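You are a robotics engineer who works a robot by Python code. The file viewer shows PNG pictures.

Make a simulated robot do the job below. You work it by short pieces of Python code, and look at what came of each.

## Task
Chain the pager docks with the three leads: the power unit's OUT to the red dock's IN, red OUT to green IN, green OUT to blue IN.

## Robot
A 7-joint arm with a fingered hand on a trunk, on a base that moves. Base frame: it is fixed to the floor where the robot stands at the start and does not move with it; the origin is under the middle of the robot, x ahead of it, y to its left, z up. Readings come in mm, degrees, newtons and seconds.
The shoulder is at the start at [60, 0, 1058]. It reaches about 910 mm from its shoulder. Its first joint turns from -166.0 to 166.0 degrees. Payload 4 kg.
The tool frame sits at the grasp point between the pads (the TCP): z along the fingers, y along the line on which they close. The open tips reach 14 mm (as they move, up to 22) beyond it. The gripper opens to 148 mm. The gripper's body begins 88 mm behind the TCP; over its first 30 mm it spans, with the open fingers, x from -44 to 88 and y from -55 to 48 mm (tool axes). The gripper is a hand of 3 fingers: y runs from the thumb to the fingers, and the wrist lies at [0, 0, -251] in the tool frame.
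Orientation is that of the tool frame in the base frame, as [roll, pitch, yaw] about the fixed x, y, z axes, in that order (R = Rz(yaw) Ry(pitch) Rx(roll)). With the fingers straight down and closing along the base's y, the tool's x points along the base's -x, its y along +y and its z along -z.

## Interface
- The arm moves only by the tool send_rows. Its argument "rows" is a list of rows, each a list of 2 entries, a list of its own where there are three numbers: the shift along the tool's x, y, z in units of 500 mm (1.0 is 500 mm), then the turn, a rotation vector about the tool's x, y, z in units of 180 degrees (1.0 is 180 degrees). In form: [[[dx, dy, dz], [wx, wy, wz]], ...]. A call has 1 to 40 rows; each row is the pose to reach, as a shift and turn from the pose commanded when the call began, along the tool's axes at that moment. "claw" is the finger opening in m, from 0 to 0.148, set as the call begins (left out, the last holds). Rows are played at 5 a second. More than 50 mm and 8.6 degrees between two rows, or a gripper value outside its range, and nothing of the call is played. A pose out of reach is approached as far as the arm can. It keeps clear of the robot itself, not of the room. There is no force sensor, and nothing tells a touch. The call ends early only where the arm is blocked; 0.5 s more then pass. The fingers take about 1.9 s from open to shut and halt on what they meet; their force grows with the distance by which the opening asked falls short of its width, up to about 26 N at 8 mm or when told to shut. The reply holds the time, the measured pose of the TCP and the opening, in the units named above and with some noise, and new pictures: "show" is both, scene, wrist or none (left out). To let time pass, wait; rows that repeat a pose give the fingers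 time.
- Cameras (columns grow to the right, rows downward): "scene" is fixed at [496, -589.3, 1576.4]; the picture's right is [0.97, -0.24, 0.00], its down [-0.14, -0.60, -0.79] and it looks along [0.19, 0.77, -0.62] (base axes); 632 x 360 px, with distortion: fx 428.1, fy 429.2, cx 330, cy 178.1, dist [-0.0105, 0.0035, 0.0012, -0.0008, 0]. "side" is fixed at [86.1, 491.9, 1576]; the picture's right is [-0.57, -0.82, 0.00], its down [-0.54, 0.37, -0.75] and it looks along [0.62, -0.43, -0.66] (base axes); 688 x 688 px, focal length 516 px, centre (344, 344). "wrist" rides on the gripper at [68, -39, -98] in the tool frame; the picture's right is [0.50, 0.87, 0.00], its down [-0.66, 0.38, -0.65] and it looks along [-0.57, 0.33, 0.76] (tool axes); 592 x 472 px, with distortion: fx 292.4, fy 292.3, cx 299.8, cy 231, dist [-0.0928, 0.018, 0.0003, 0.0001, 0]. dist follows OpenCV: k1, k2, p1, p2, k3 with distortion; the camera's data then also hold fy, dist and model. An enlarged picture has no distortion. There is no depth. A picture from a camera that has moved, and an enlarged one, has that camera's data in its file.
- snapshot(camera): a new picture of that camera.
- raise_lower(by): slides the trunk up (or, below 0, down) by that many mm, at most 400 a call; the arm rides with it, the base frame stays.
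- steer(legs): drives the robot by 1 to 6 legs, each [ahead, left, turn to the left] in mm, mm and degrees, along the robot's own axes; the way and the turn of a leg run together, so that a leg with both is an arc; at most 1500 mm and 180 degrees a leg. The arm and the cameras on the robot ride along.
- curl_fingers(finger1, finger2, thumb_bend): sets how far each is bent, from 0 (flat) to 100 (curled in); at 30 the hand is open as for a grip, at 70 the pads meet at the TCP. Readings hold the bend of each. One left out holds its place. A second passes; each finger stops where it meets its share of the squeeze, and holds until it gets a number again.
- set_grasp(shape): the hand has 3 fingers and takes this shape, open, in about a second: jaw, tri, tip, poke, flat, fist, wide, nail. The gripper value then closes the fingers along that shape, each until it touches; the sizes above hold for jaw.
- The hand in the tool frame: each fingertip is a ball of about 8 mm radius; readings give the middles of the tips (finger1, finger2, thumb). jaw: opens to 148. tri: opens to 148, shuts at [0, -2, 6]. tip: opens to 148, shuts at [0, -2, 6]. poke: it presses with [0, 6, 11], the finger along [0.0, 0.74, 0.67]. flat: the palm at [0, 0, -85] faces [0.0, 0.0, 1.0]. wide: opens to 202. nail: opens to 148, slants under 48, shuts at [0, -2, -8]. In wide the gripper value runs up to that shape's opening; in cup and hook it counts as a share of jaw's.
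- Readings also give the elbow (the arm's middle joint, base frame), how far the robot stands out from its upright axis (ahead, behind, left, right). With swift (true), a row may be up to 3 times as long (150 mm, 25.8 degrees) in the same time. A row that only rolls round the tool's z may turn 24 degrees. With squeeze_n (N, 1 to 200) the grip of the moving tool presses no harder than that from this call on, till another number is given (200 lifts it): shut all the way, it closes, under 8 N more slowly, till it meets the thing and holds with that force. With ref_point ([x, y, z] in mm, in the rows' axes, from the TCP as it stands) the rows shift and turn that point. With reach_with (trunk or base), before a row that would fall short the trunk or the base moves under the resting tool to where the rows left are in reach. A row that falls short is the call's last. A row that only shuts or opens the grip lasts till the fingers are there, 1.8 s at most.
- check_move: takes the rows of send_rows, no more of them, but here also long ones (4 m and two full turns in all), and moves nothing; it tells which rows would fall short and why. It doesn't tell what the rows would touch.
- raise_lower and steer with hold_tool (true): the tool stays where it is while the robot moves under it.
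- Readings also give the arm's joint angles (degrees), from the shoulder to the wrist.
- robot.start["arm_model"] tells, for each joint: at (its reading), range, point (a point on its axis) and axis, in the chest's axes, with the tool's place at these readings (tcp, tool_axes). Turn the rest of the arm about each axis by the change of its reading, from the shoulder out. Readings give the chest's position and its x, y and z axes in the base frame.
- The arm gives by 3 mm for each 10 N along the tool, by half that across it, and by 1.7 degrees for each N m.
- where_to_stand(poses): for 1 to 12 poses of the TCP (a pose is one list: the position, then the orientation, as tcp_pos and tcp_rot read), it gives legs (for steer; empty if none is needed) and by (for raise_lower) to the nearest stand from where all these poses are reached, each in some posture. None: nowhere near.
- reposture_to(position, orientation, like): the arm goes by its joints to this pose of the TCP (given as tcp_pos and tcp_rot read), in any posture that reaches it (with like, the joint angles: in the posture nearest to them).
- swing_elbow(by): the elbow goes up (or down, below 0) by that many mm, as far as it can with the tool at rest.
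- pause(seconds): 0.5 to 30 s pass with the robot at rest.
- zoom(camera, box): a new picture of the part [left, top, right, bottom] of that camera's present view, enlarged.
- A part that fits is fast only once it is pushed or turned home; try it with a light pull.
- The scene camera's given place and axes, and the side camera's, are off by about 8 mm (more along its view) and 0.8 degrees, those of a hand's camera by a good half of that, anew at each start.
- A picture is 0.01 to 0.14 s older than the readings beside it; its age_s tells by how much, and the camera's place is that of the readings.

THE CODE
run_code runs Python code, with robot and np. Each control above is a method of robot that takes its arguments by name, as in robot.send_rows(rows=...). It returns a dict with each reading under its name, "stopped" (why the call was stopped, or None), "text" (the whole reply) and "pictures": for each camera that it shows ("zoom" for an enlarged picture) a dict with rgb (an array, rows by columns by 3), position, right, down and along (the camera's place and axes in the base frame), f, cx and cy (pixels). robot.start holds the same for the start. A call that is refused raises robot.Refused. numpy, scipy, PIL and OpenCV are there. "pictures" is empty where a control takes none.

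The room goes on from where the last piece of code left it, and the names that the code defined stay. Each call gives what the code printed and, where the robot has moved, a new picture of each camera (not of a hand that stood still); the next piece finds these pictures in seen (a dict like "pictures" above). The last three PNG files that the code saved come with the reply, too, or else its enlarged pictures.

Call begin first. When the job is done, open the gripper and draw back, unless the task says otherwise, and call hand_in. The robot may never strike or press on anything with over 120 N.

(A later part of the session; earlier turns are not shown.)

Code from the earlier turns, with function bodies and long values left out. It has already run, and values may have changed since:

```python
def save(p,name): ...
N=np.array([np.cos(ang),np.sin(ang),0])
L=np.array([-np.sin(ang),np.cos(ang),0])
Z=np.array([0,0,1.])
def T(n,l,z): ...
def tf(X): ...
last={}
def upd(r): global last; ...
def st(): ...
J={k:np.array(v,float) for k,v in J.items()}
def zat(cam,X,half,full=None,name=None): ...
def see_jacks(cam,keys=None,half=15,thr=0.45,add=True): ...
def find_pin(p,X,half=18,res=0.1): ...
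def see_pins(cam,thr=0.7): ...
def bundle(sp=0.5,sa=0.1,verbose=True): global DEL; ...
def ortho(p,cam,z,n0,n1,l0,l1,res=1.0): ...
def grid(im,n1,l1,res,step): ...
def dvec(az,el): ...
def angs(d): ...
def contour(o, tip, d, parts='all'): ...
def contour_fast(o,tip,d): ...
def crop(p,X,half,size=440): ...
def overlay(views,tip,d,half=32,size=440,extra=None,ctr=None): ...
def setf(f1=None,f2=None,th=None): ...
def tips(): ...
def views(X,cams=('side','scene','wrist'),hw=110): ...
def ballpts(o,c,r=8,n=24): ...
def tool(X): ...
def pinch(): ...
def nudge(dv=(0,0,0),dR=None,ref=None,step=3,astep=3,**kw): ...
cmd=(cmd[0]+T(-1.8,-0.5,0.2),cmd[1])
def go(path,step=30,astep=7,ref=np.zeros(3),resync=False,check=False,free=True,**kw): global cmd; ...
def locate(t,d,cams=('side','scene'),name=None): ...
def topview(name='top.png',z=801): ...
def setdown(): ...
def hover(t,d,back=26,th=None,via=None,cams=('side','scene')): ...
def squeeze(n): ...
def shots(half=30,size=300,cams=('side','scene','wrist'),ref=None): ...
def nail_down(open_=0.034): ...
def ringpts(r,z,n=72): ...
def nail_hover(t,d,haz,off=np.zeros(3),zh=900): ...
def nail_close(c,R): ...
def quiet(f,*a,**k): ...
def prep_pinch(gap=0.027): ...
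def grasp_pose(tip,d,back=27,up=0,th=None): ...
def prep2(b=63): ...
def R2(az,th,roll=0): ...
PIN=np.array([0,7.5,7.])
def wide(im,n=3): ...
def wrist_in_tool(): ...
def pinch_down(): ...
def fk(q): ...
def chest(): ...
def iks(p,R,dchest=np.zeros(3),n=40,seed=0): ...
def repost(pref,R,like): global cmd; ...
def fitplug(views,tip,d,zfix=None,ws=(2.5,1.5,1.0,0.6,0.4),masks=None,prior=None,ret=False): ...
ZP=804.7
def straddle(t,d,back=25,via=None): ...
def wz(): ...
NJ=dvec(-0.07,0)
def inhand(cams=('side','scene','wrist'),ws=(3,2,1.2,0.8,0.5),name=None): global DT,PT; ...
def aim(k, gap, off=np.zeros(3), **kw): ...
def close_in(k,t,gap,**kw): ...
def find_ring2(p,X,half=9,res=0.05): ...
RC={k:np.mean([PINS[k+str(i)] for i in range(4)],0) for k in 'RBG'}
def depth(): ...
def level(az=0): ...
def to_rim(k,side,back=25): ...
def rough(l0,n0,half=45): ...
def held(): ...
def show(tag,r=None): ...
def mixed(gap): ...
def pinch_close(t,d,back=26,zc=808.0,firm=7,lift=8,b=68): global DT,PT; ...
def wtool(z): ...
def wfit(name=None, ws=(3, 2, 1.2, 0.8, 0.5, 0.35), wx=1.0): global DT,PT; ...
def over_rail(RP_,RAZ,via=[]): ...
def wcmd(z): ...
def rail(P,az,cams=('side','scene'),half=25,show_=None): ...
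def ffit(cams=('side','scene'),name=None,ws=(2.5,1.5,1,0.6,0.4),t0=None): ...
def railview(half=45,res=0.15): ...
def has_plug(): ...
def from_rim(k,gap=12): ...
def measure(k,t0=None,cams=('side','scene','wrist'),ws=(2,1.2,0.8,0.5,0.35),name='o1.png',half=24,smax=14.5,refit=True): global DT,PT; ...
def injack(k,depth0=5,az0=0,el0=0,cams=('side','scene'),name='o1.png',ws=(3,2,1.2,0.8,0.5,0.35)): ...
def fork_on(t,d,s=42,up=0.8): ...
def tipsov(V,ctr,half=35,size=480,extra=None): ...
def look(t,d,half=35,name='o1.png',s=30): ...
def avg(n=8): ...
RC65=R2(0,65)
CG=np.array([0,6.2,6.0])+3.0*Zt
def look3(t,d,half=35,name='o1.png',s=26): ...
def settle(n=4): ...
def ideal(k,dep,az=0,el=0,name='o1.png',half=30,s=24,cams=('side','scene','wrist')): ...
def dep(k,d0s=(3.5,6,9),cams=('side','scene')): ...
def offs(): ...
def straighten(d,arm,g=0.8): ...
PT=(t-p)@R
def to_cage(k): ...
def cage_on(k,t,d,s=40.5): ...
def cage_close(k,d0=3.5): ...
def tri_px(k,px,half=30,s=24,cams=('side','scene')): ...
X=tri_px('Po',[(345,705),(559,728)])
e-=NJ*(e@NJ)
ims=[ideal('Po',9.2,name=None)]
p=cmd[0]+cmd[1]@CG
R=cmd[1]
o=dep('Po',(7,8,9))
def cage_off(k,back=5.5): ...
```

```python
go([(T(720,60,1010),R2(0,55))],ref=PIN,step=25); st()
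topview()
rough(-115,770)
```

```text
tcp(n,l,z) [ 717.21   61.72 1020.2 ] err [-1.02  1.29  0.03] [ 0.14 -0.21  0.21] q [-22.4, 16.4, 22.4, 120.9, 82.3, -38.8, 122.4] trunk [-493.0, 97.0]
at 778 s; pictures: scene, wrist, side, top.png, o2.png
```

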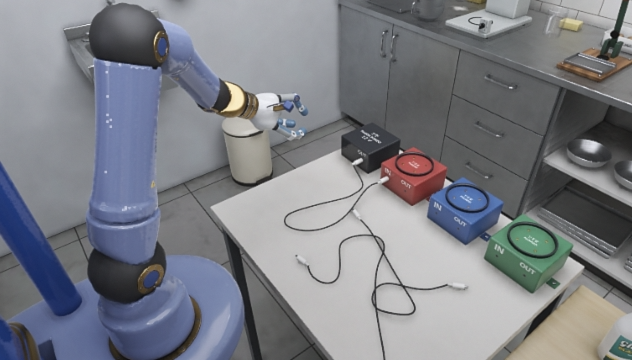

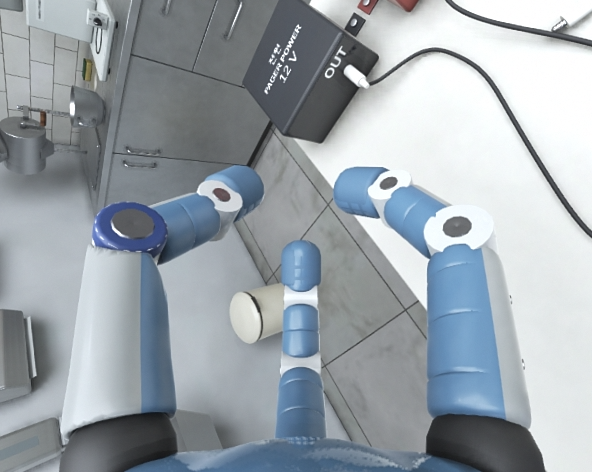

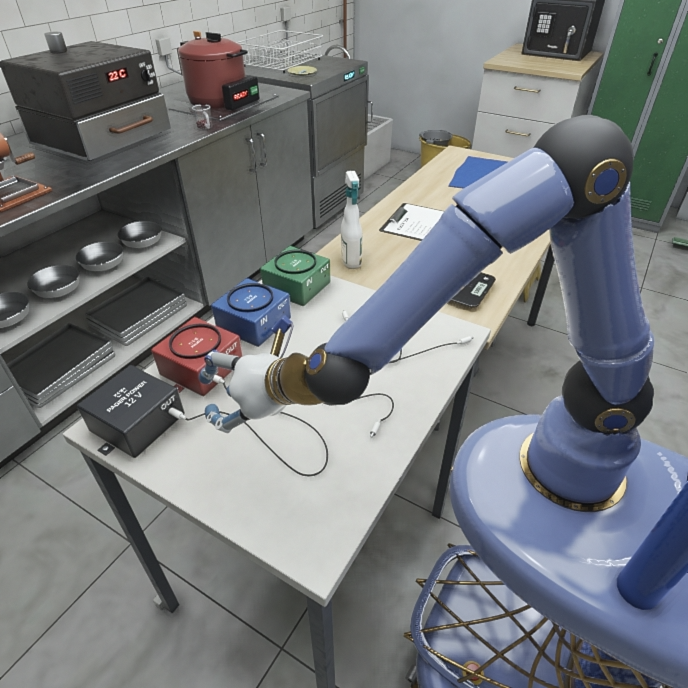

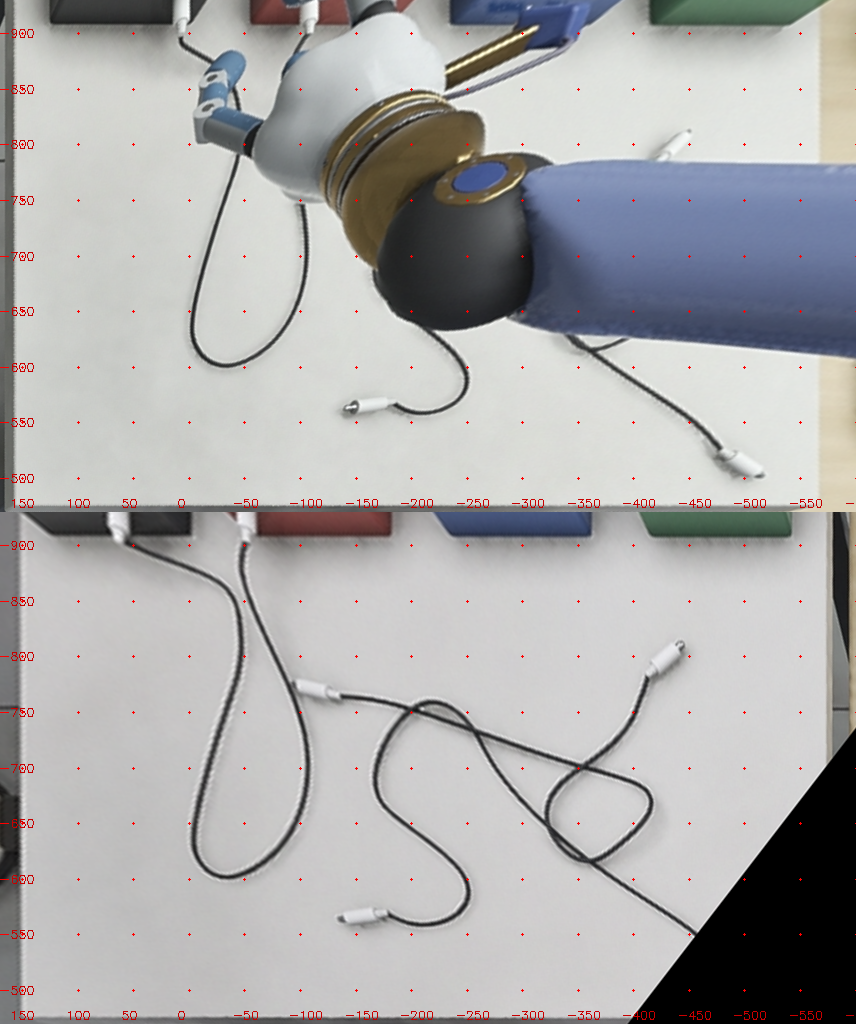

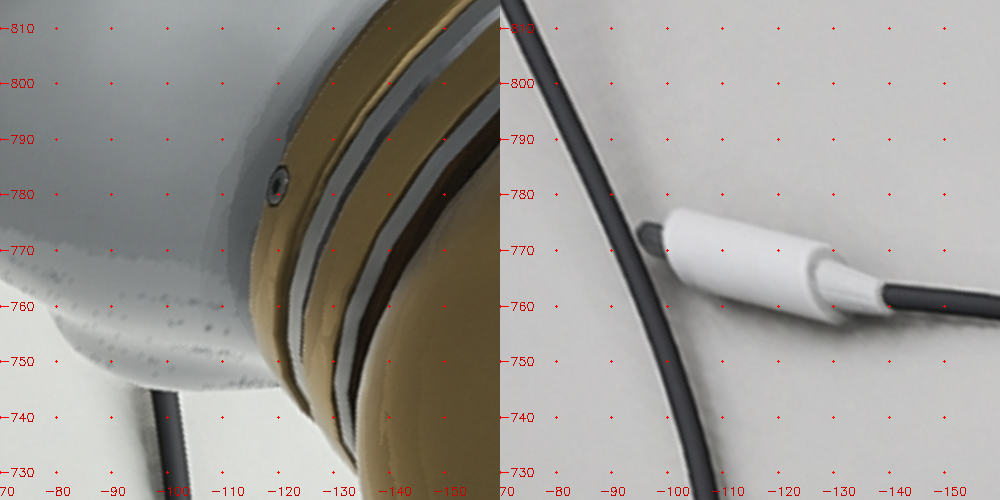

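```python
t,d,im=locate(T(772,-96,ZP),dvec(77,0),cams=('scene',),name='o1.png')
p,R=grasp_pose(t,d,back=24,up=0)
pth=[(T(750,-100,930),R2(30,42)),(p+Z*80,R),(p+Z*3,R),(p+Z*15,R),(T(800,-140,820),R2(40,42)),(T(840,-155,825),R2(0,42)),(T(860,-169,895),R2(0,42)),(T(971,-169,895),R2(0,42))]
print(go(pth,ref=PIN,check=True))
for q in iks(p-R@PIN,R): print(np.round(q))
```

```text
plug [772.49 -95.63 804.7 ] [75.9  0. ]
every row is in reach
fingertips at the last pose, as now bent (base frame): [[959.0, 218.0, 893.0], [942.0, 257.0, 893.0], [978.0, 250.0, 920.0]]
[-28.  71. -60.  93. 100.  91.  41.]
[ -28.   71.  -60.   93.  -80.  -91. -139.]
[-20.  61. -45.  93.  89.  79.  40.]
[ -20.   61.  -45.   93.  -91.  -79. -140.]
[-11.  55. -30.  93.  79.  68.  41.]
[ -11.   55.  -30.   93. -101.  -68. -139.]
[ -1.  52. -15.  93.  69.  59.  44.]
[  -1.   52.  -15.   93. -111.  -59. -136.]
[10. 51.  0. 93. 59. 51. 49.]
[  10.   51.    0.   93. -121.  -51. -131.]
[21. 52. 15. 93. 46. 44. 56.]
[  21.   52.   15.   93. -134.  -44. -124.]
[31. 55. 30. 93. 29. 39. 67.]
[  31.   55.   30.   93. -151.  -39. -113.]
[41. 61. 45. 93.  6. 35. 84.]
[ 49.  71.  60.  93. -22.  37. 105.]
[ 49.  71.  60.  93. 158. -37. -75.]
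at 778 s; pictures: scene, wrist, side, o1.png
```

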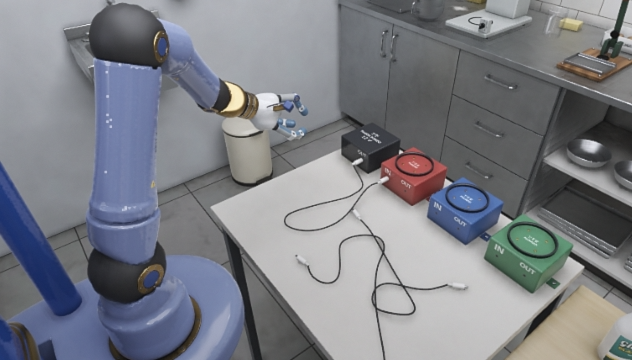

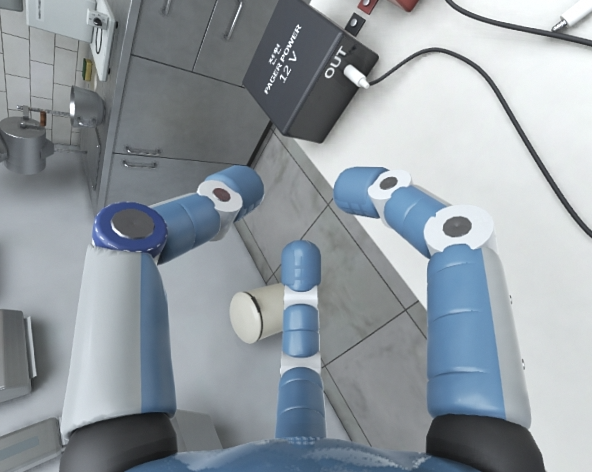

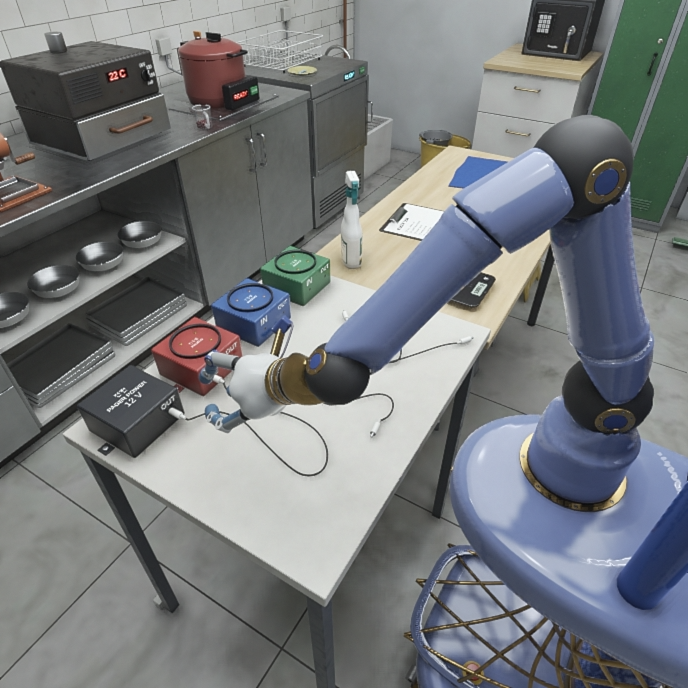

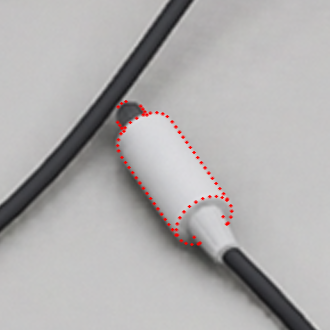

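```python
prep2()
go([(T(750,-100,930),R2(30,42)),(p+Z*100-d*10,R)],ref=PIN,step=20,astep=4); st()
t1,d1,im1=locate(t,d,cams=('side','scene'))
t2,d2,im2=straddle(t,d,back=24)
save(np.hstack([im1,im2]),'o1.png')
```

```text
bend [63.0, 63.0, 100.0] tips [[17.4, 11.6, 6.4], [-18.7, 10.8, 6.4], [0.1, 27.9, -39.8]]
tcp(n,l,z) [ 763.34 -129.69  915.  ] err [-0.8  -1.46  0.06] [-0.24 -0.08 -0.26] q [52.1, 59.2, 64.8, 94.5, -13.7, 44.3, 105.7] trunk [-493.0, 97.0]
plug [772.08 -95.46 804.7 ] [76.6  0. ]
tcp(n,l,z) [ 765.76 -118.62  831.3 ] err [-0.82 -0.43  0.96] [-0.15 -0.03 -0.19] q [48.2, 67.8, 58.9, 94.3, -18.0, 36.8, 103.1] trunk [-493.0, 97.0]
plug [773.35 -94.72 804.7 ] [75.7  0. ]
commanded frame [773.92 -94.42 804.7 ]
at 793 s; pictures: scene, wrist, side, o1.png
```

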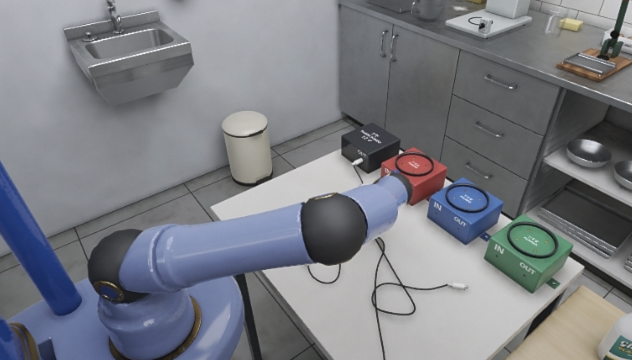

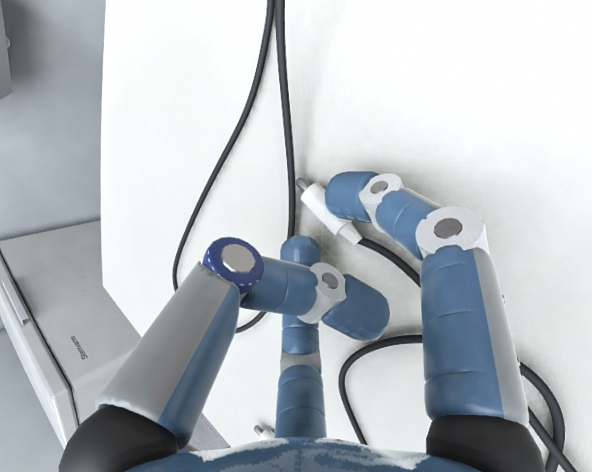

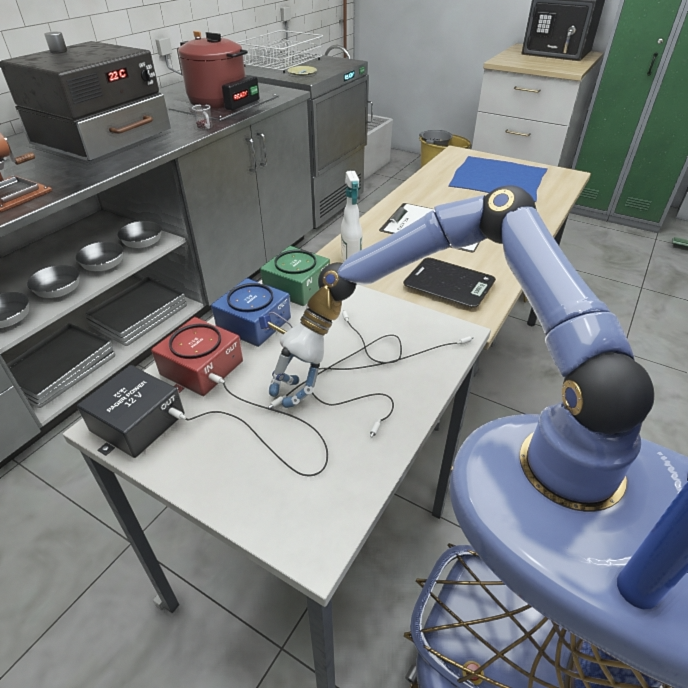

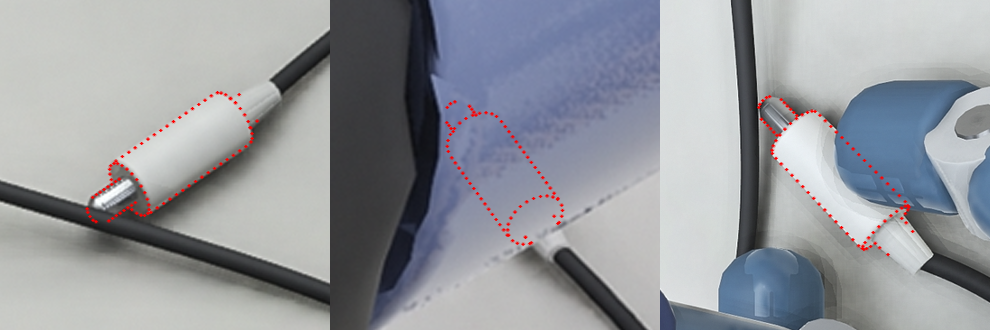

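```python
print('elbow',tf(np.array(last['elbow'])))
tg=(t1+t2)/2; dg=dvec(76.2,0)
pinch_close(tg,dg,back=24)
pth=[(T(780,-135,820),R2(60,42)),(T(800,-150,820),R2(30,42)),(T(840,-155,822),R2(0,42)),(T(860,-169,895),R2(0,42)),(T(971,-169,895),R2(0,42))]
print(go(pth,ref=PIN,check=True))
```

```text
elbow [ 465.47 -409.53 1168.7 ]
tcp(n,l,z) [ 766.51 -119.39  819.7 ] err [-0.98 -2.    1.48] [-0.12 -0.07 -0.1 ] q [47.6, 69.1, 58.2, 93.4, -18.2, 36.8, 102.1] trunk [-493.0, 97.0]
bend [66.0, 66.0, 100.0] tips [[14.6, 9.0, 5.8], [-12.9, 8.8, 6.5], [0.1, 29.7, -38.0]]
bend [66.0, 67.0, 100.0] tips [[13.2, 7.3, 6.7], [-12.6, 6.8, 7.2], [-0.5, 27.8, -39.3]]
[ 767.44 -119.69  809.68]
bend [66.0, 68.0, 100.0] tips [[13.4, 6.3, 7.1], [-11.2, 5.6, 6.0], [-0.2, 27.7, -39.4]]
wrist fit: in tool [  0.17 -10.57  28.18] [ 0.01 -0.75  0.66] az,el [75.7  0.4]
pinch 26.7 mm behind the tip, 5.3 mm above the axis; tips apart 24.6
every row is in reach
fingertips at the last pose, as now bent (base frame): [[962.0, 229.0, 896.0], [951.0, 251.0, 897.0], [913.0, 222.0, 915.0]]
at 800 s; pictures: scene, wrist, side, o3.png
```

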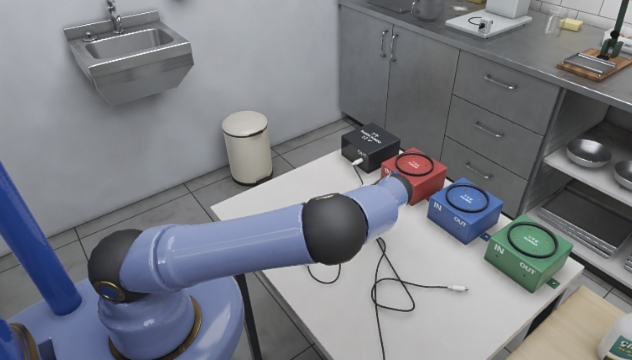

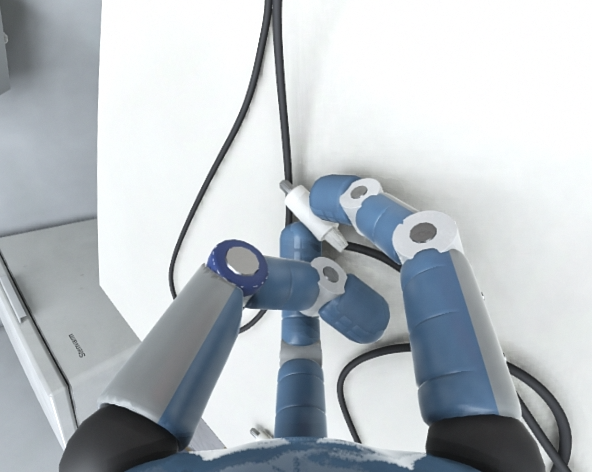

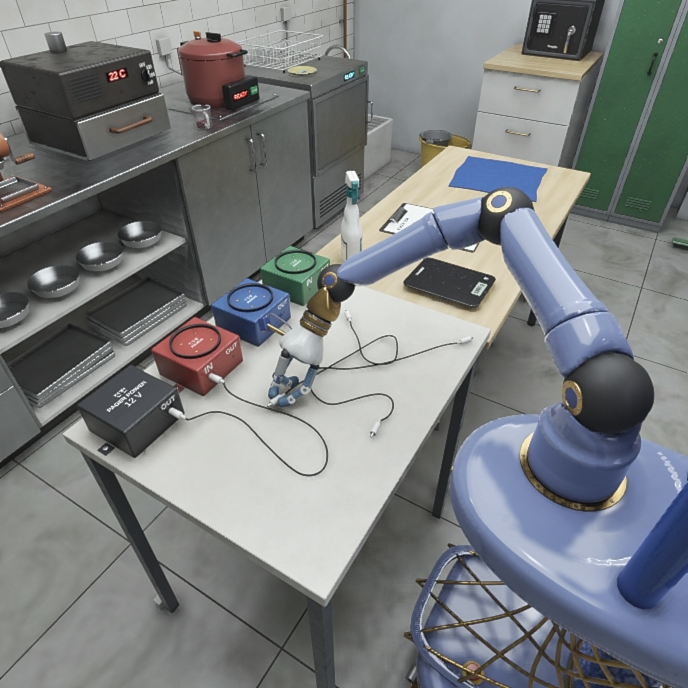

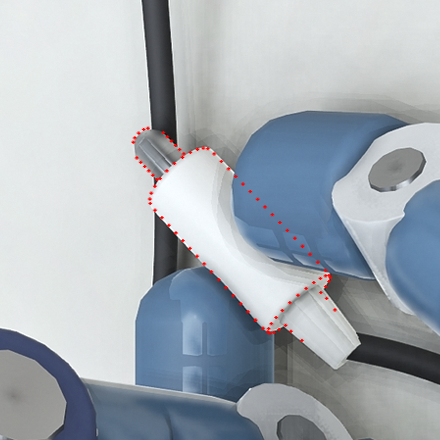

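```python
go(pth[:2],ref=PIN,step=7,astep=2.5); st(); a=wfit(); depth()
go(pth[2:3],ref=PIN,step=7,astep=2.5); st(); b=wfit(); depth()
save(np.hstack([a,b]),'o1.png')
```

```text
tcp(n,l,z) [ 799.54 -148.22  829.8 ] err [-0.92  1.   -0.32] [ 0.16  0.01 -0.  ] q [37.7, 49.4, 40.6, 112.6, -0.1, -5.3, 132.7] trunk [-493.0, 97.0]
wrist fit: in tool [ -0.99 -10.33  28.83] [-0.01 -0.77  0.64] az,el [30.8  2.2]
pinch 27.4 mm behind the tip, 5.9 mm above the axis; tips apart 24.7
tcp(n,l,z) [ 840.91 -154.38  831.9 ] err [ 0.02  0.47 -0.24] [-0.14 -0.07  0.  ] q [4.5, 42.7, 12.0, 108.6, 33.9, -15.8, 144.4] trunk [-493.0, 97.0]
wrist fit: in tool [ -1.11 -10.25  28.66] [-0.04 -0.76  0.64] az,el [2.1 2. ]
pinch 27.0 mm behind the tip, 6.1 mm above the axis; tips apart 23.7
at 809 s; pictures: scene, wrist, side, o1.png
```

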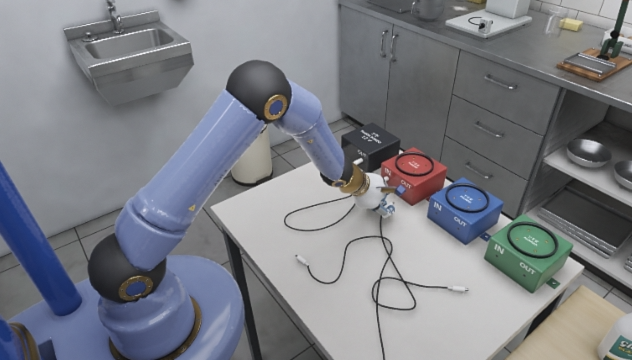

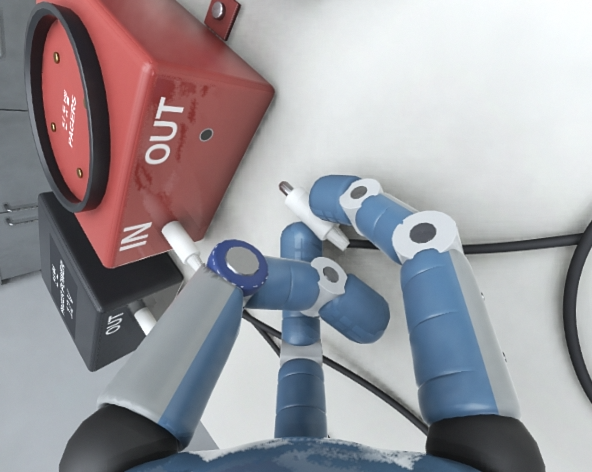

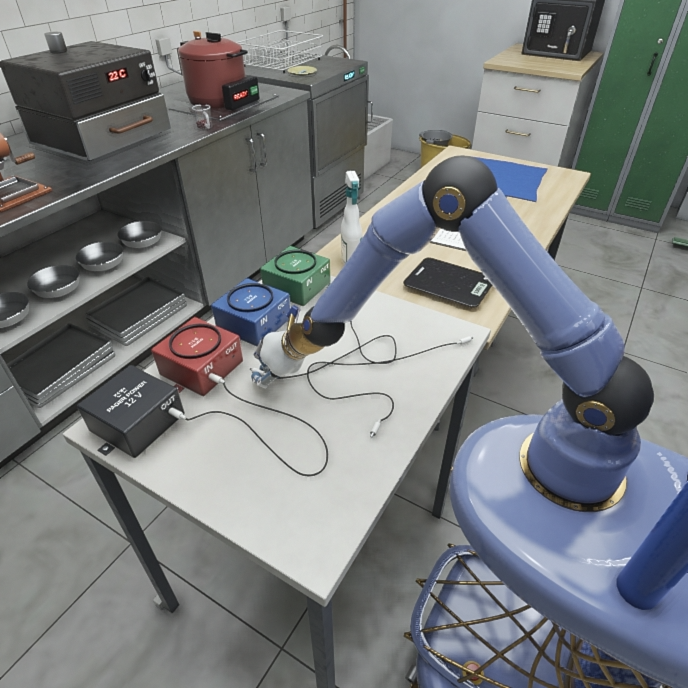

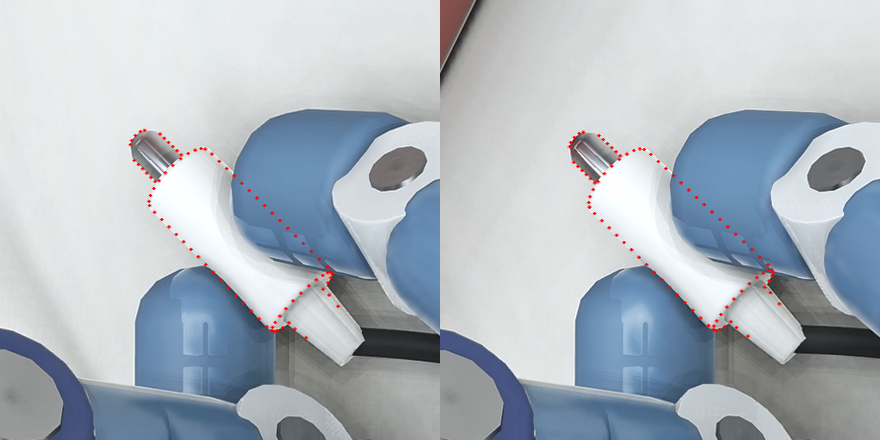

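```python
tr=to_rim('R',-1,back=25)
a=wfit(); depth()
print('expected tip',tf(cmd[0]+cmd[1]@PT),'pin',tf(cmd[0]+cmd[1]@PIN),'rim centre line',tf(RC['R']-L*50.5))
t,d,im=ffit(); save(np.hstack([im,a]),'o1.png')
```

```text
every row is in reach
fingertips at the last pose, as now bent (base frame): [[960.0, 228.0, 898.0], [950.0, 249.0, 898.0], [911.0, 223.0, 920.0]]
tcp(n,l,z) [ 970.13 -168.01  905.8 ] err [ 0.04  0.39 -1.21] [-0.07  0.01 -0.16] q [-19.7, 54.5, -29.8, 71.2, 46.2, 22.6, 154.0] trunk [-493.0, 97.0]
wrist fit: in tool [ -0.4  -11.89  25.59] [-0.06 -0.81  0.58] az,el [1.4 4.5]
pinch 25.5 mm behind the tip, 4.9 mm above the axis; tips apart 22.9
expected tip [ 995.67 -168.99  895.1 ] pin [ 968.87 -168.39  896.83] rim centre line [ 971.46 -168.86  875.05]
fixed fit [ 993.76 -169.62  894.36] [1.5 4.2] minus expected [-1.91 -0.63 -0.74]
at 819 s; pictures: scene, wrist, side, o1.png
```

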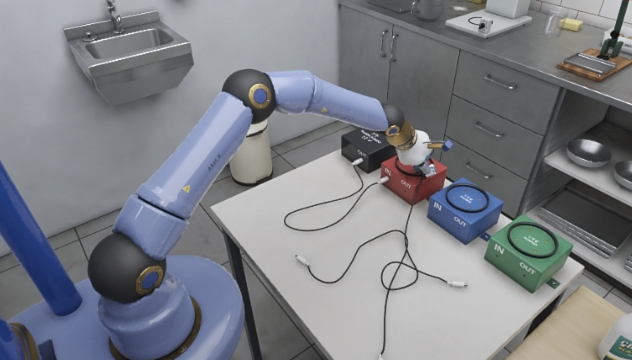

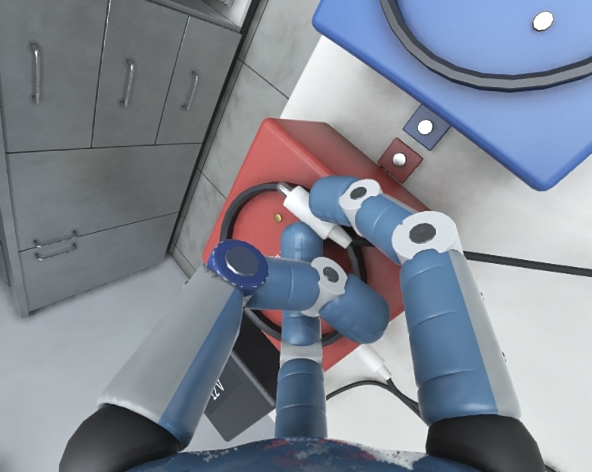

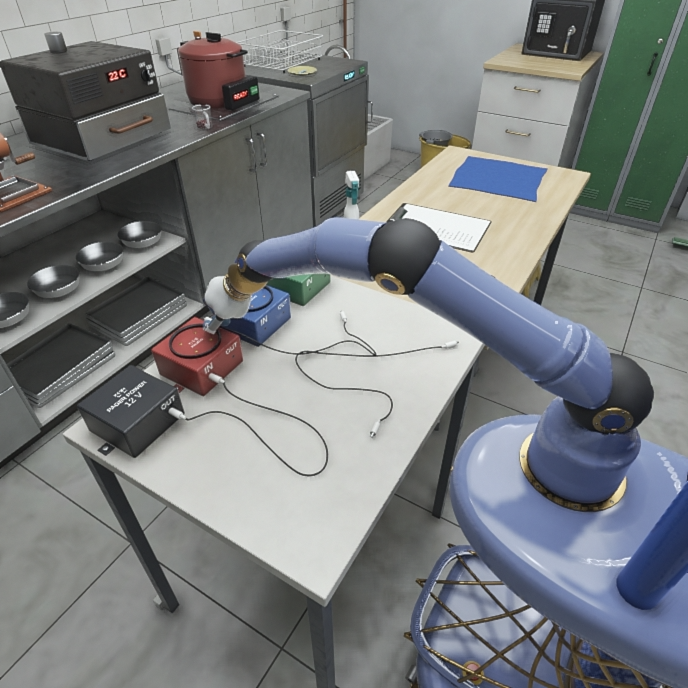

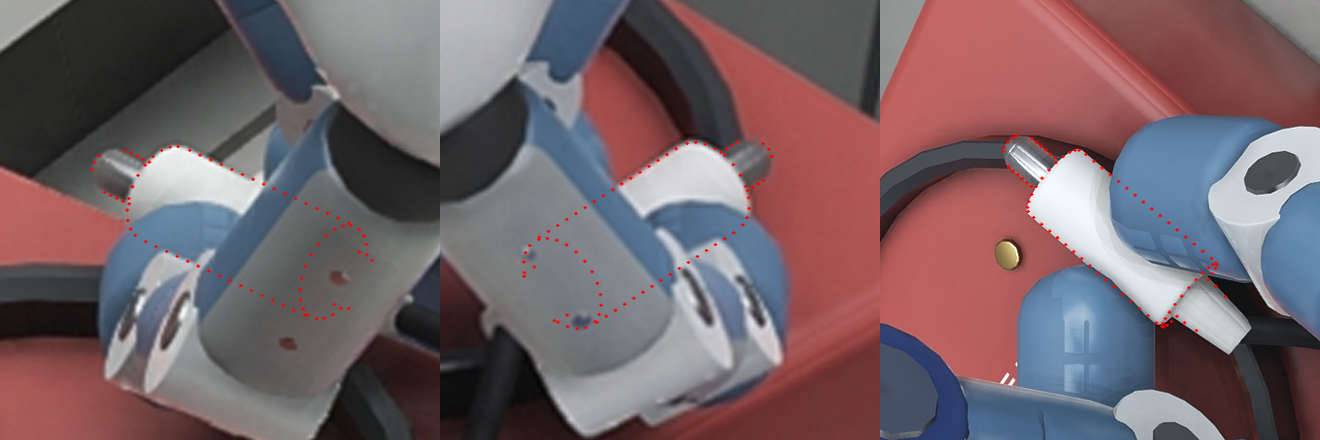

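```python
p=cmd[0]+cmd[1]@PIN; R=cmd[1]
go([(p+Z*8,R),(p+Z*12+N*22+L*10,R),(p+Z*8,R),(p+L*1.4+N*1.5,R)],ref=PIN,step=6); upd(robot.pause(seconds=0.5))
a=wfit(); depth(); t,d,im=ffit()
x=tf(t-d*24); print('axis at the pinch',x)
nudge(L*(-168.5-x[1]),step=1.5,free=False)
nudge(Z*(887.6-(cmd[0]+cmd[1]@PIN)[2]),step=1.5,free=False); upd(robot.pause(seconds=0.5)); st(); print(last['bend'],last['fingertips'])
PT=PT+np.array([0,-1.2,-1.4]); a=wfit(); depth()
t,d,im=ffit()
save(np.hstack([im,a]),'o1.png')
```

```text
wrist fit: in tool [ -0.45 -11.69  25.94] [-0.06 -0.81  0.59] az,el [1.2 4.2]
pinch 25.6 mm behind the tip, 5.2 mm above the axis; tips apart 22.9
fixed fit [ 994.28 -167.5   894.68] [1.2 3.7] minus expected [-2.88  0.01 -0.27]
axis at the pinch [ 970.33 -167.98  893.13]
tcp(n,l,z) [ 970.8  -167.98  900.2 ] err [-0.7  -0.52  2.41] [ 0.04 -0.1   0.09] q [-19.6, 55.4, -29.5, 70.9, 46.7, 22.0, 153.8] trunk [-493.0, 97.0]
[67.0, 69.0, 100.0] [[13.5, 3.8, 5.8], [-10.1, 4.5, 5.5], [-0.3, 26.5, -41.1]]
wrist fit: in tool [  0.17 -13.01  25.26] [-0.07 -0.74  0.67] az,el [ 2.2 -2. ]
pinch 25.9 mm behind the tip, 3.0 mm above the axis; tips apart 23.6
fixed fit [ 995.82 -167.9   887.46] [ 2.2 -5.1] minus expected [-1.89  0.76  0.62]
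at 835 s; pictures: scene, wrist, side, o1.png
```

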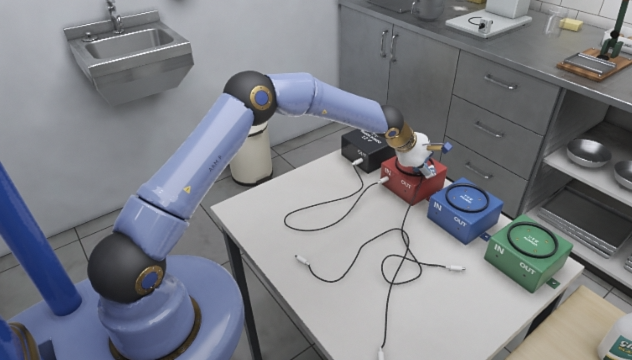

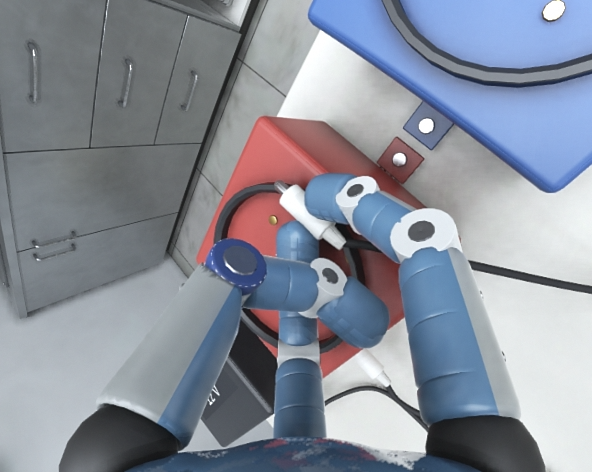

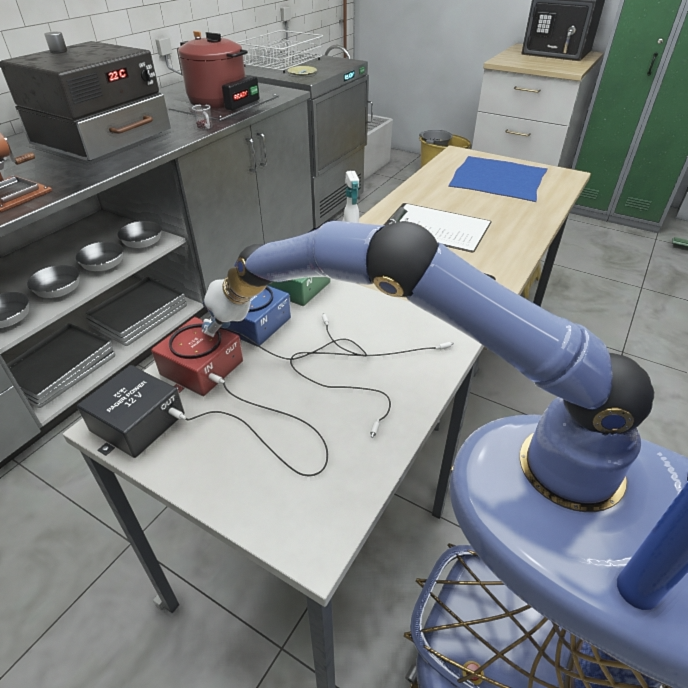

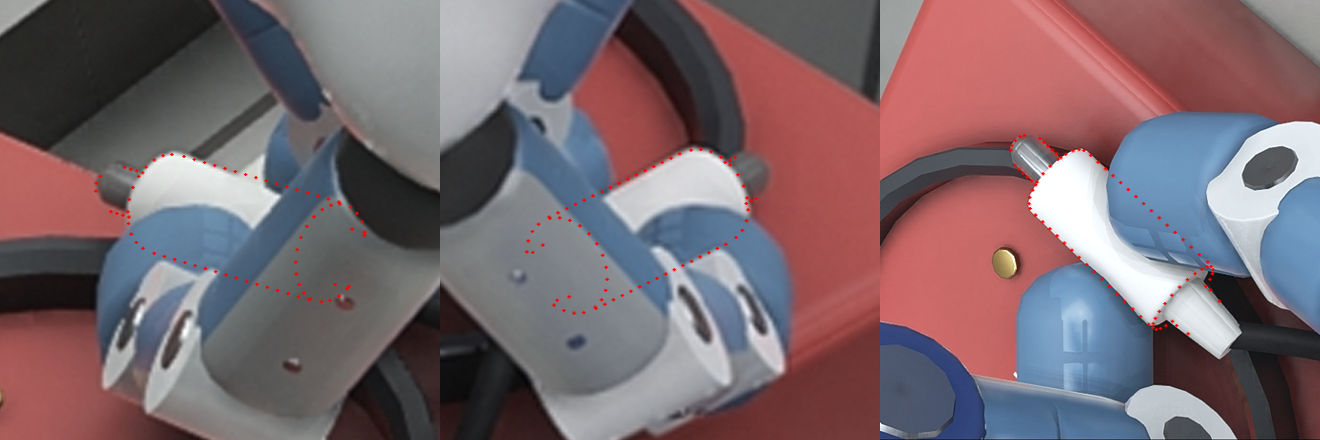

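```python
setf(66.2,66.2); st(); PT=PT+np.array([0,-0.5,-0.8]); a=wfit(); depth()
t,d,im=ffit()
print('tips',[tf(cmd[0]+cmd[1]@np.array(x)) for x in last['fingertips'][:2]])
save(np.hstack([im,a]),'o1.png')
```

```text
bend [66.0, 66.0, 100.0] tips [[14.1, 6.6, 6.4], [-12.9, 7.3, 6.3], [-0.6, 26.8, -41.7]]
tcp(n,l,z) [ 970.34 -167.56  897.3 ] err [-1.17 -0.1  -0.49] [0.05 0.   0.09] q [-19.6, 55.5, -29.4, 70.8, 46.7, 21.9, 153.8] trunk [-493.0, 97.0]
wrist fit: in tool [ -1.49 -13.82  23.65] [-0.08 -0.75  0.66] az,el [ 2.8 -1.3]
pinch 27.1 mm behind the tip, -0.8 mm above the axis; tips apart 27.0
fixed fit [ 995.84 -166.46  888.05] [ 2.9 -1.9] minus expected [-1.51  0.52 -0.54]
tips [array([ 970.04, -181.54,  888.68]), array([ 970.48, -154.54,  888.23])]
at 839 s; pictures: scene, wrist, side, o1.png
```

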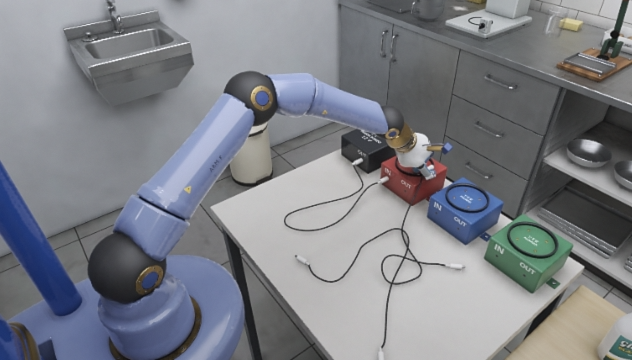

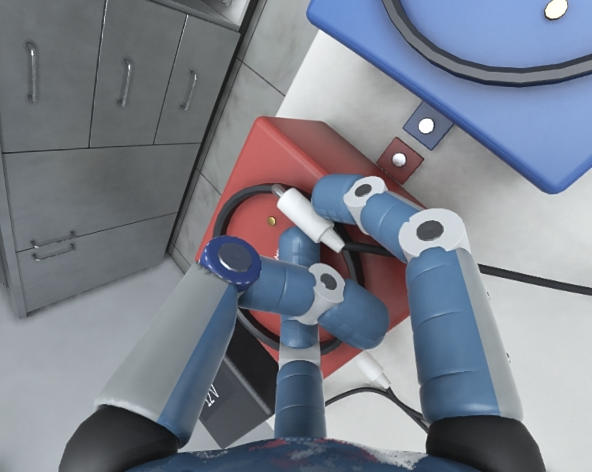

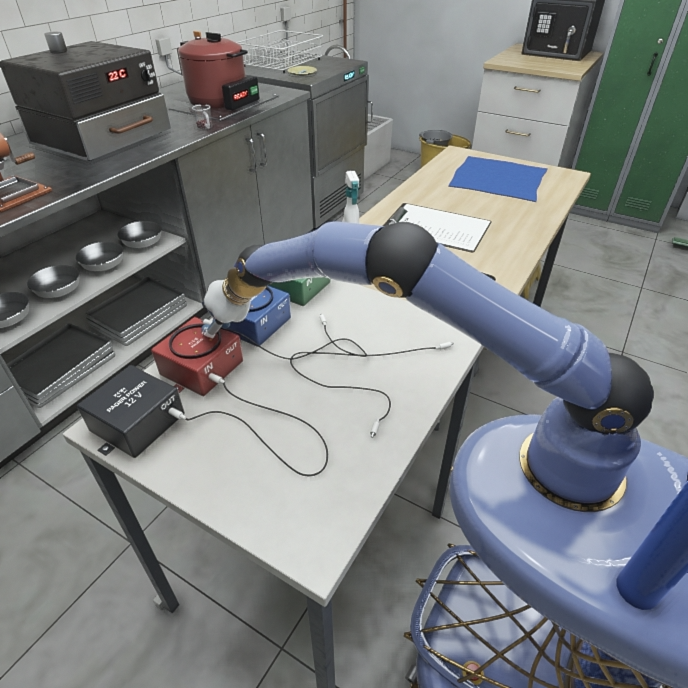

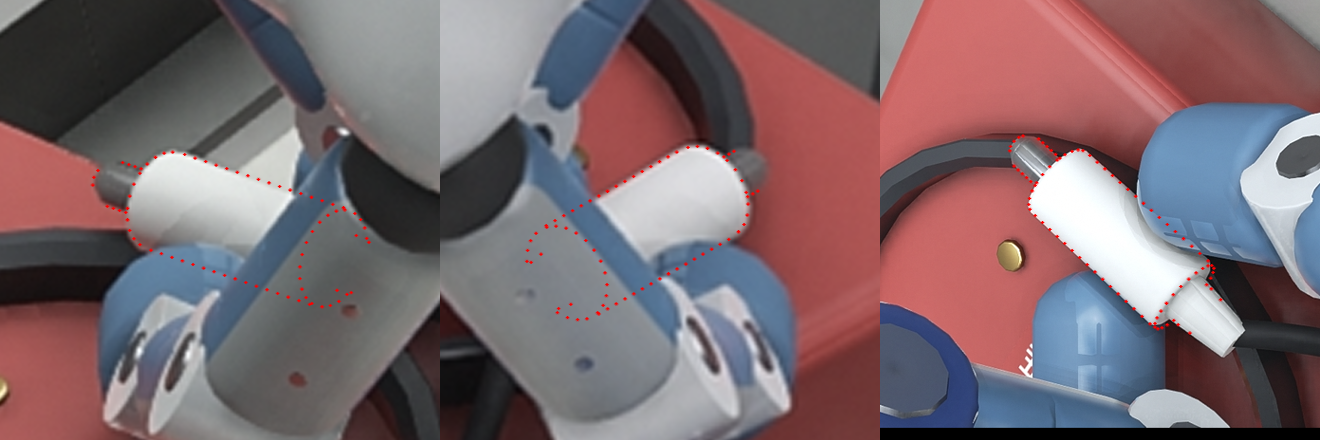

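```python
nudge(Z*0.5,free=False); setf(68,68); squeeze(12); setf(68.5,68.5); a0=wfit(); depth()
nudge(Z*7,step=2.5,free=False); upd(robot.pause(seconds=0.5)); st(); print(last['fingertips']); a=wfit(); depth()
if abs(offs()[1])<2 and from_rim('Ro'):
    t,d,V=measure('Ro'); depth()
```

```text
bend [67.0, 65.0, 100.0] tips [[10.8, 6.9, 6.4], [-14.3, 7.0, 8.4], [0.1, 28.4, -38.8]]
bend [67.0, 66.0, 100.0] tips [[10.4, 7.1, 7.5], [-12.9, 5.9, 7.6], [0.3, 26.8, -41.6]]
wrist fit: in tool [ -0.82 -14.    24.02] [-0.04 -0.74  0.68] az,el [ 0.4 -2.4]
pinch 26.2 mm behind the tip, -1.7 mm above the axis; tips apart 23.3
tcp(n,l,z) [ 971.95 -168.61  904.3 ] err [ 0.44 -1.14 -0.99] [ 0.15 -0.   -0.01] q [-19.8, 55.1, -30.1, 70.6, 46.4, 22.8, 154.3] trunk [-493.0, 97.0]
[[11.5, 7.5, 7.5], [-13.5, 7.0, 6.9], [0.3, 26.8, -41.6]]
wrist fit: in tool [ -2.29 -13.99  25.88] [-0.02 -0.79  0.62] az,el [-0.9  1.9]
pinch 28.3 mm behind the tip, 1.6 mm above the axis; tips apart 25.0
every row is in reach
fingertips at the last pose, as now bent (base frame): [[859.0, 200.0, 838.0], [849.0, 222.0, 839.0], [812.0, 192.0, 865.0]]
tcp(n,l,z) [ 866.34 -155.52  847.9 ] err [-0.54 -0.53 -0.44] [0.15 0.11 0.01] q [-9.6, 42.9, -6.3, 99.6, 51.2, -0.2, 135.9] trunk [-493.0, 97.0]
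wrist ring 5.9 [0.31 0.62 0.6 ]; 
tip - jack (n,l,z) [-14.8   -1.67  -0.47] az,el [-0.1 -1.6] in tool [ -1.19 -12.5   24.48] wrist alone [ -2.38 -13.47  26.68] [-0.02 -0.77  0.63]
pinch 28.4 mm behind the tip, 2.0 mm above the axis; tips apart 25.0
at 852 s; pictures: scene, wrist, side, o1.png
```

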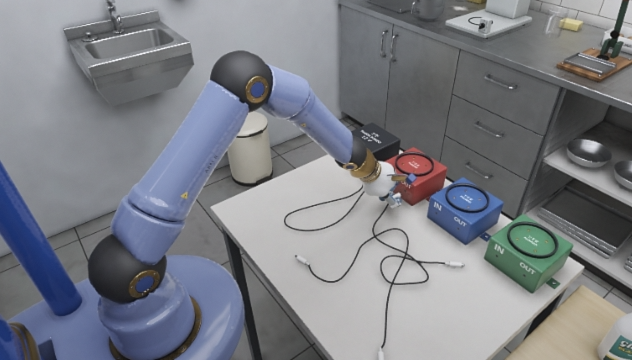

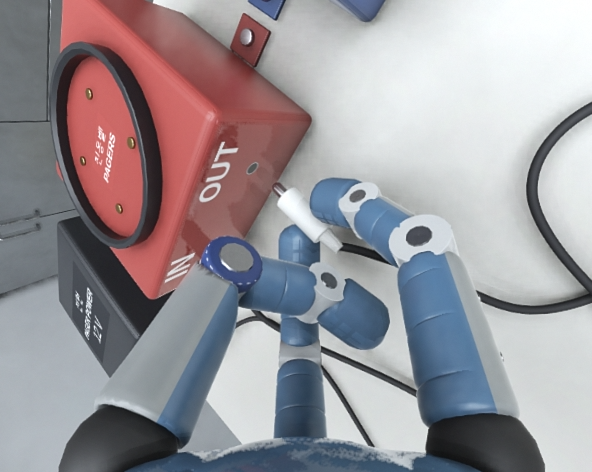

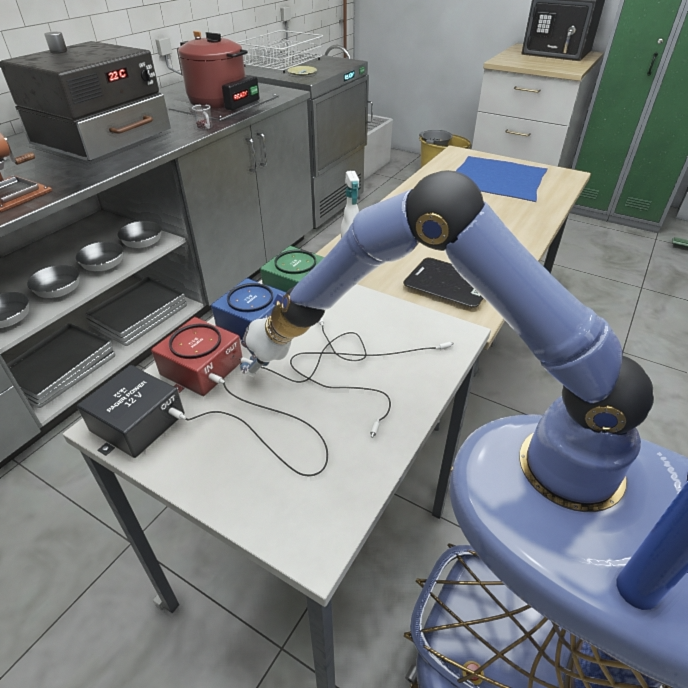

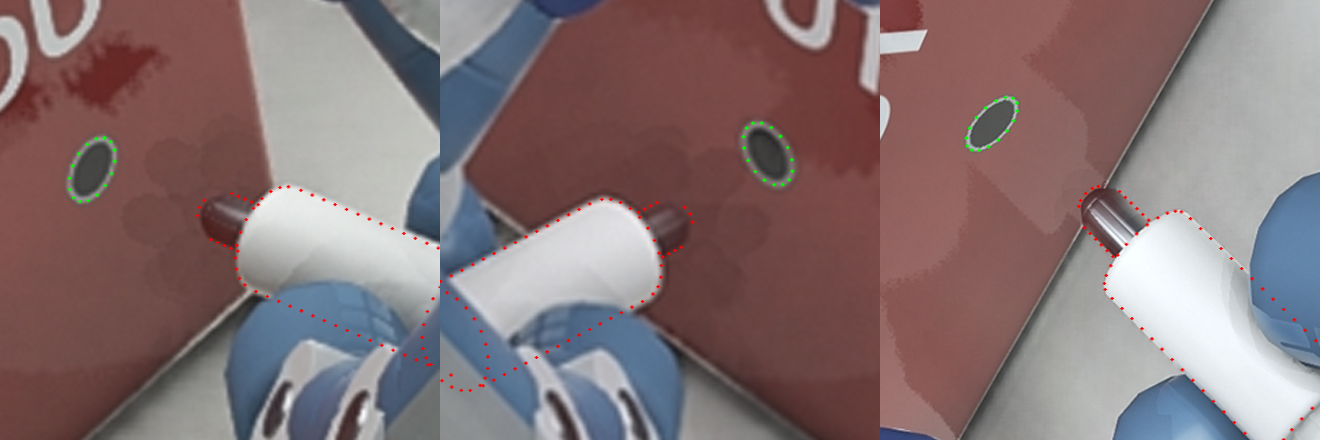

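```python
def approach(k,t,gaps=(5,2)):
    for g in gaps:
        nudge(J[k]-NJ*g-t,step=3,free=False); upd(robot.pause(seconds=0.5)); st()
        t,d,V=measure(k,t0=J[k]-NJ*g)
    depth(); return t,d
t,d=approach('Ro',t)
```

```text
tcp(n,l,z) [ 876.55 -153.5   849.  ] err [-0.13 -0.18  0.19] [0.15 0.11 0.01] q [-12.1, 44.3, -9.7, 97.0, 52.0, 2.2, 136.8] trunk [-493.0, 97.0]
wrist ring 1.8 [-0.6   1.04  0.33]; 
tip - jack (n,l,z) [-4.69 -0.24  0.32] az,el [-0.3 -1.3] in tool [ -0.59 -12.24  24.68] wrist alone [ -2.31 -13.51  26.61] [-0.02 -0.77  0.63]
tcp(n,l,z) [ 877.97 -154.24  849.9 ] err [-1.39 -1.16  1.41] [0.15 0.11 0.01] q [-12.6, 44.6, -10.4, 96.3, 52.1, 2.7, 137.0] trunk [-493.0, 97.0]
wrist ring 3.8 [-0.95  0.33 -0.28]; 
tip - jack (n,l,z) [-2.17 -0.03  0.2 ] az,el [-0.1 -1.4] in tool [ -1.57 -12.46  26.13] wrist alone [ -2.28 -13.51  26.58] [-0.02 -0.77  0.63]
pinch 28.4 mm behind the tip, 1.8 mm above the axis; tips apart 25.0
at 856 s; pictures: scene, wrist, side, o1.png
```

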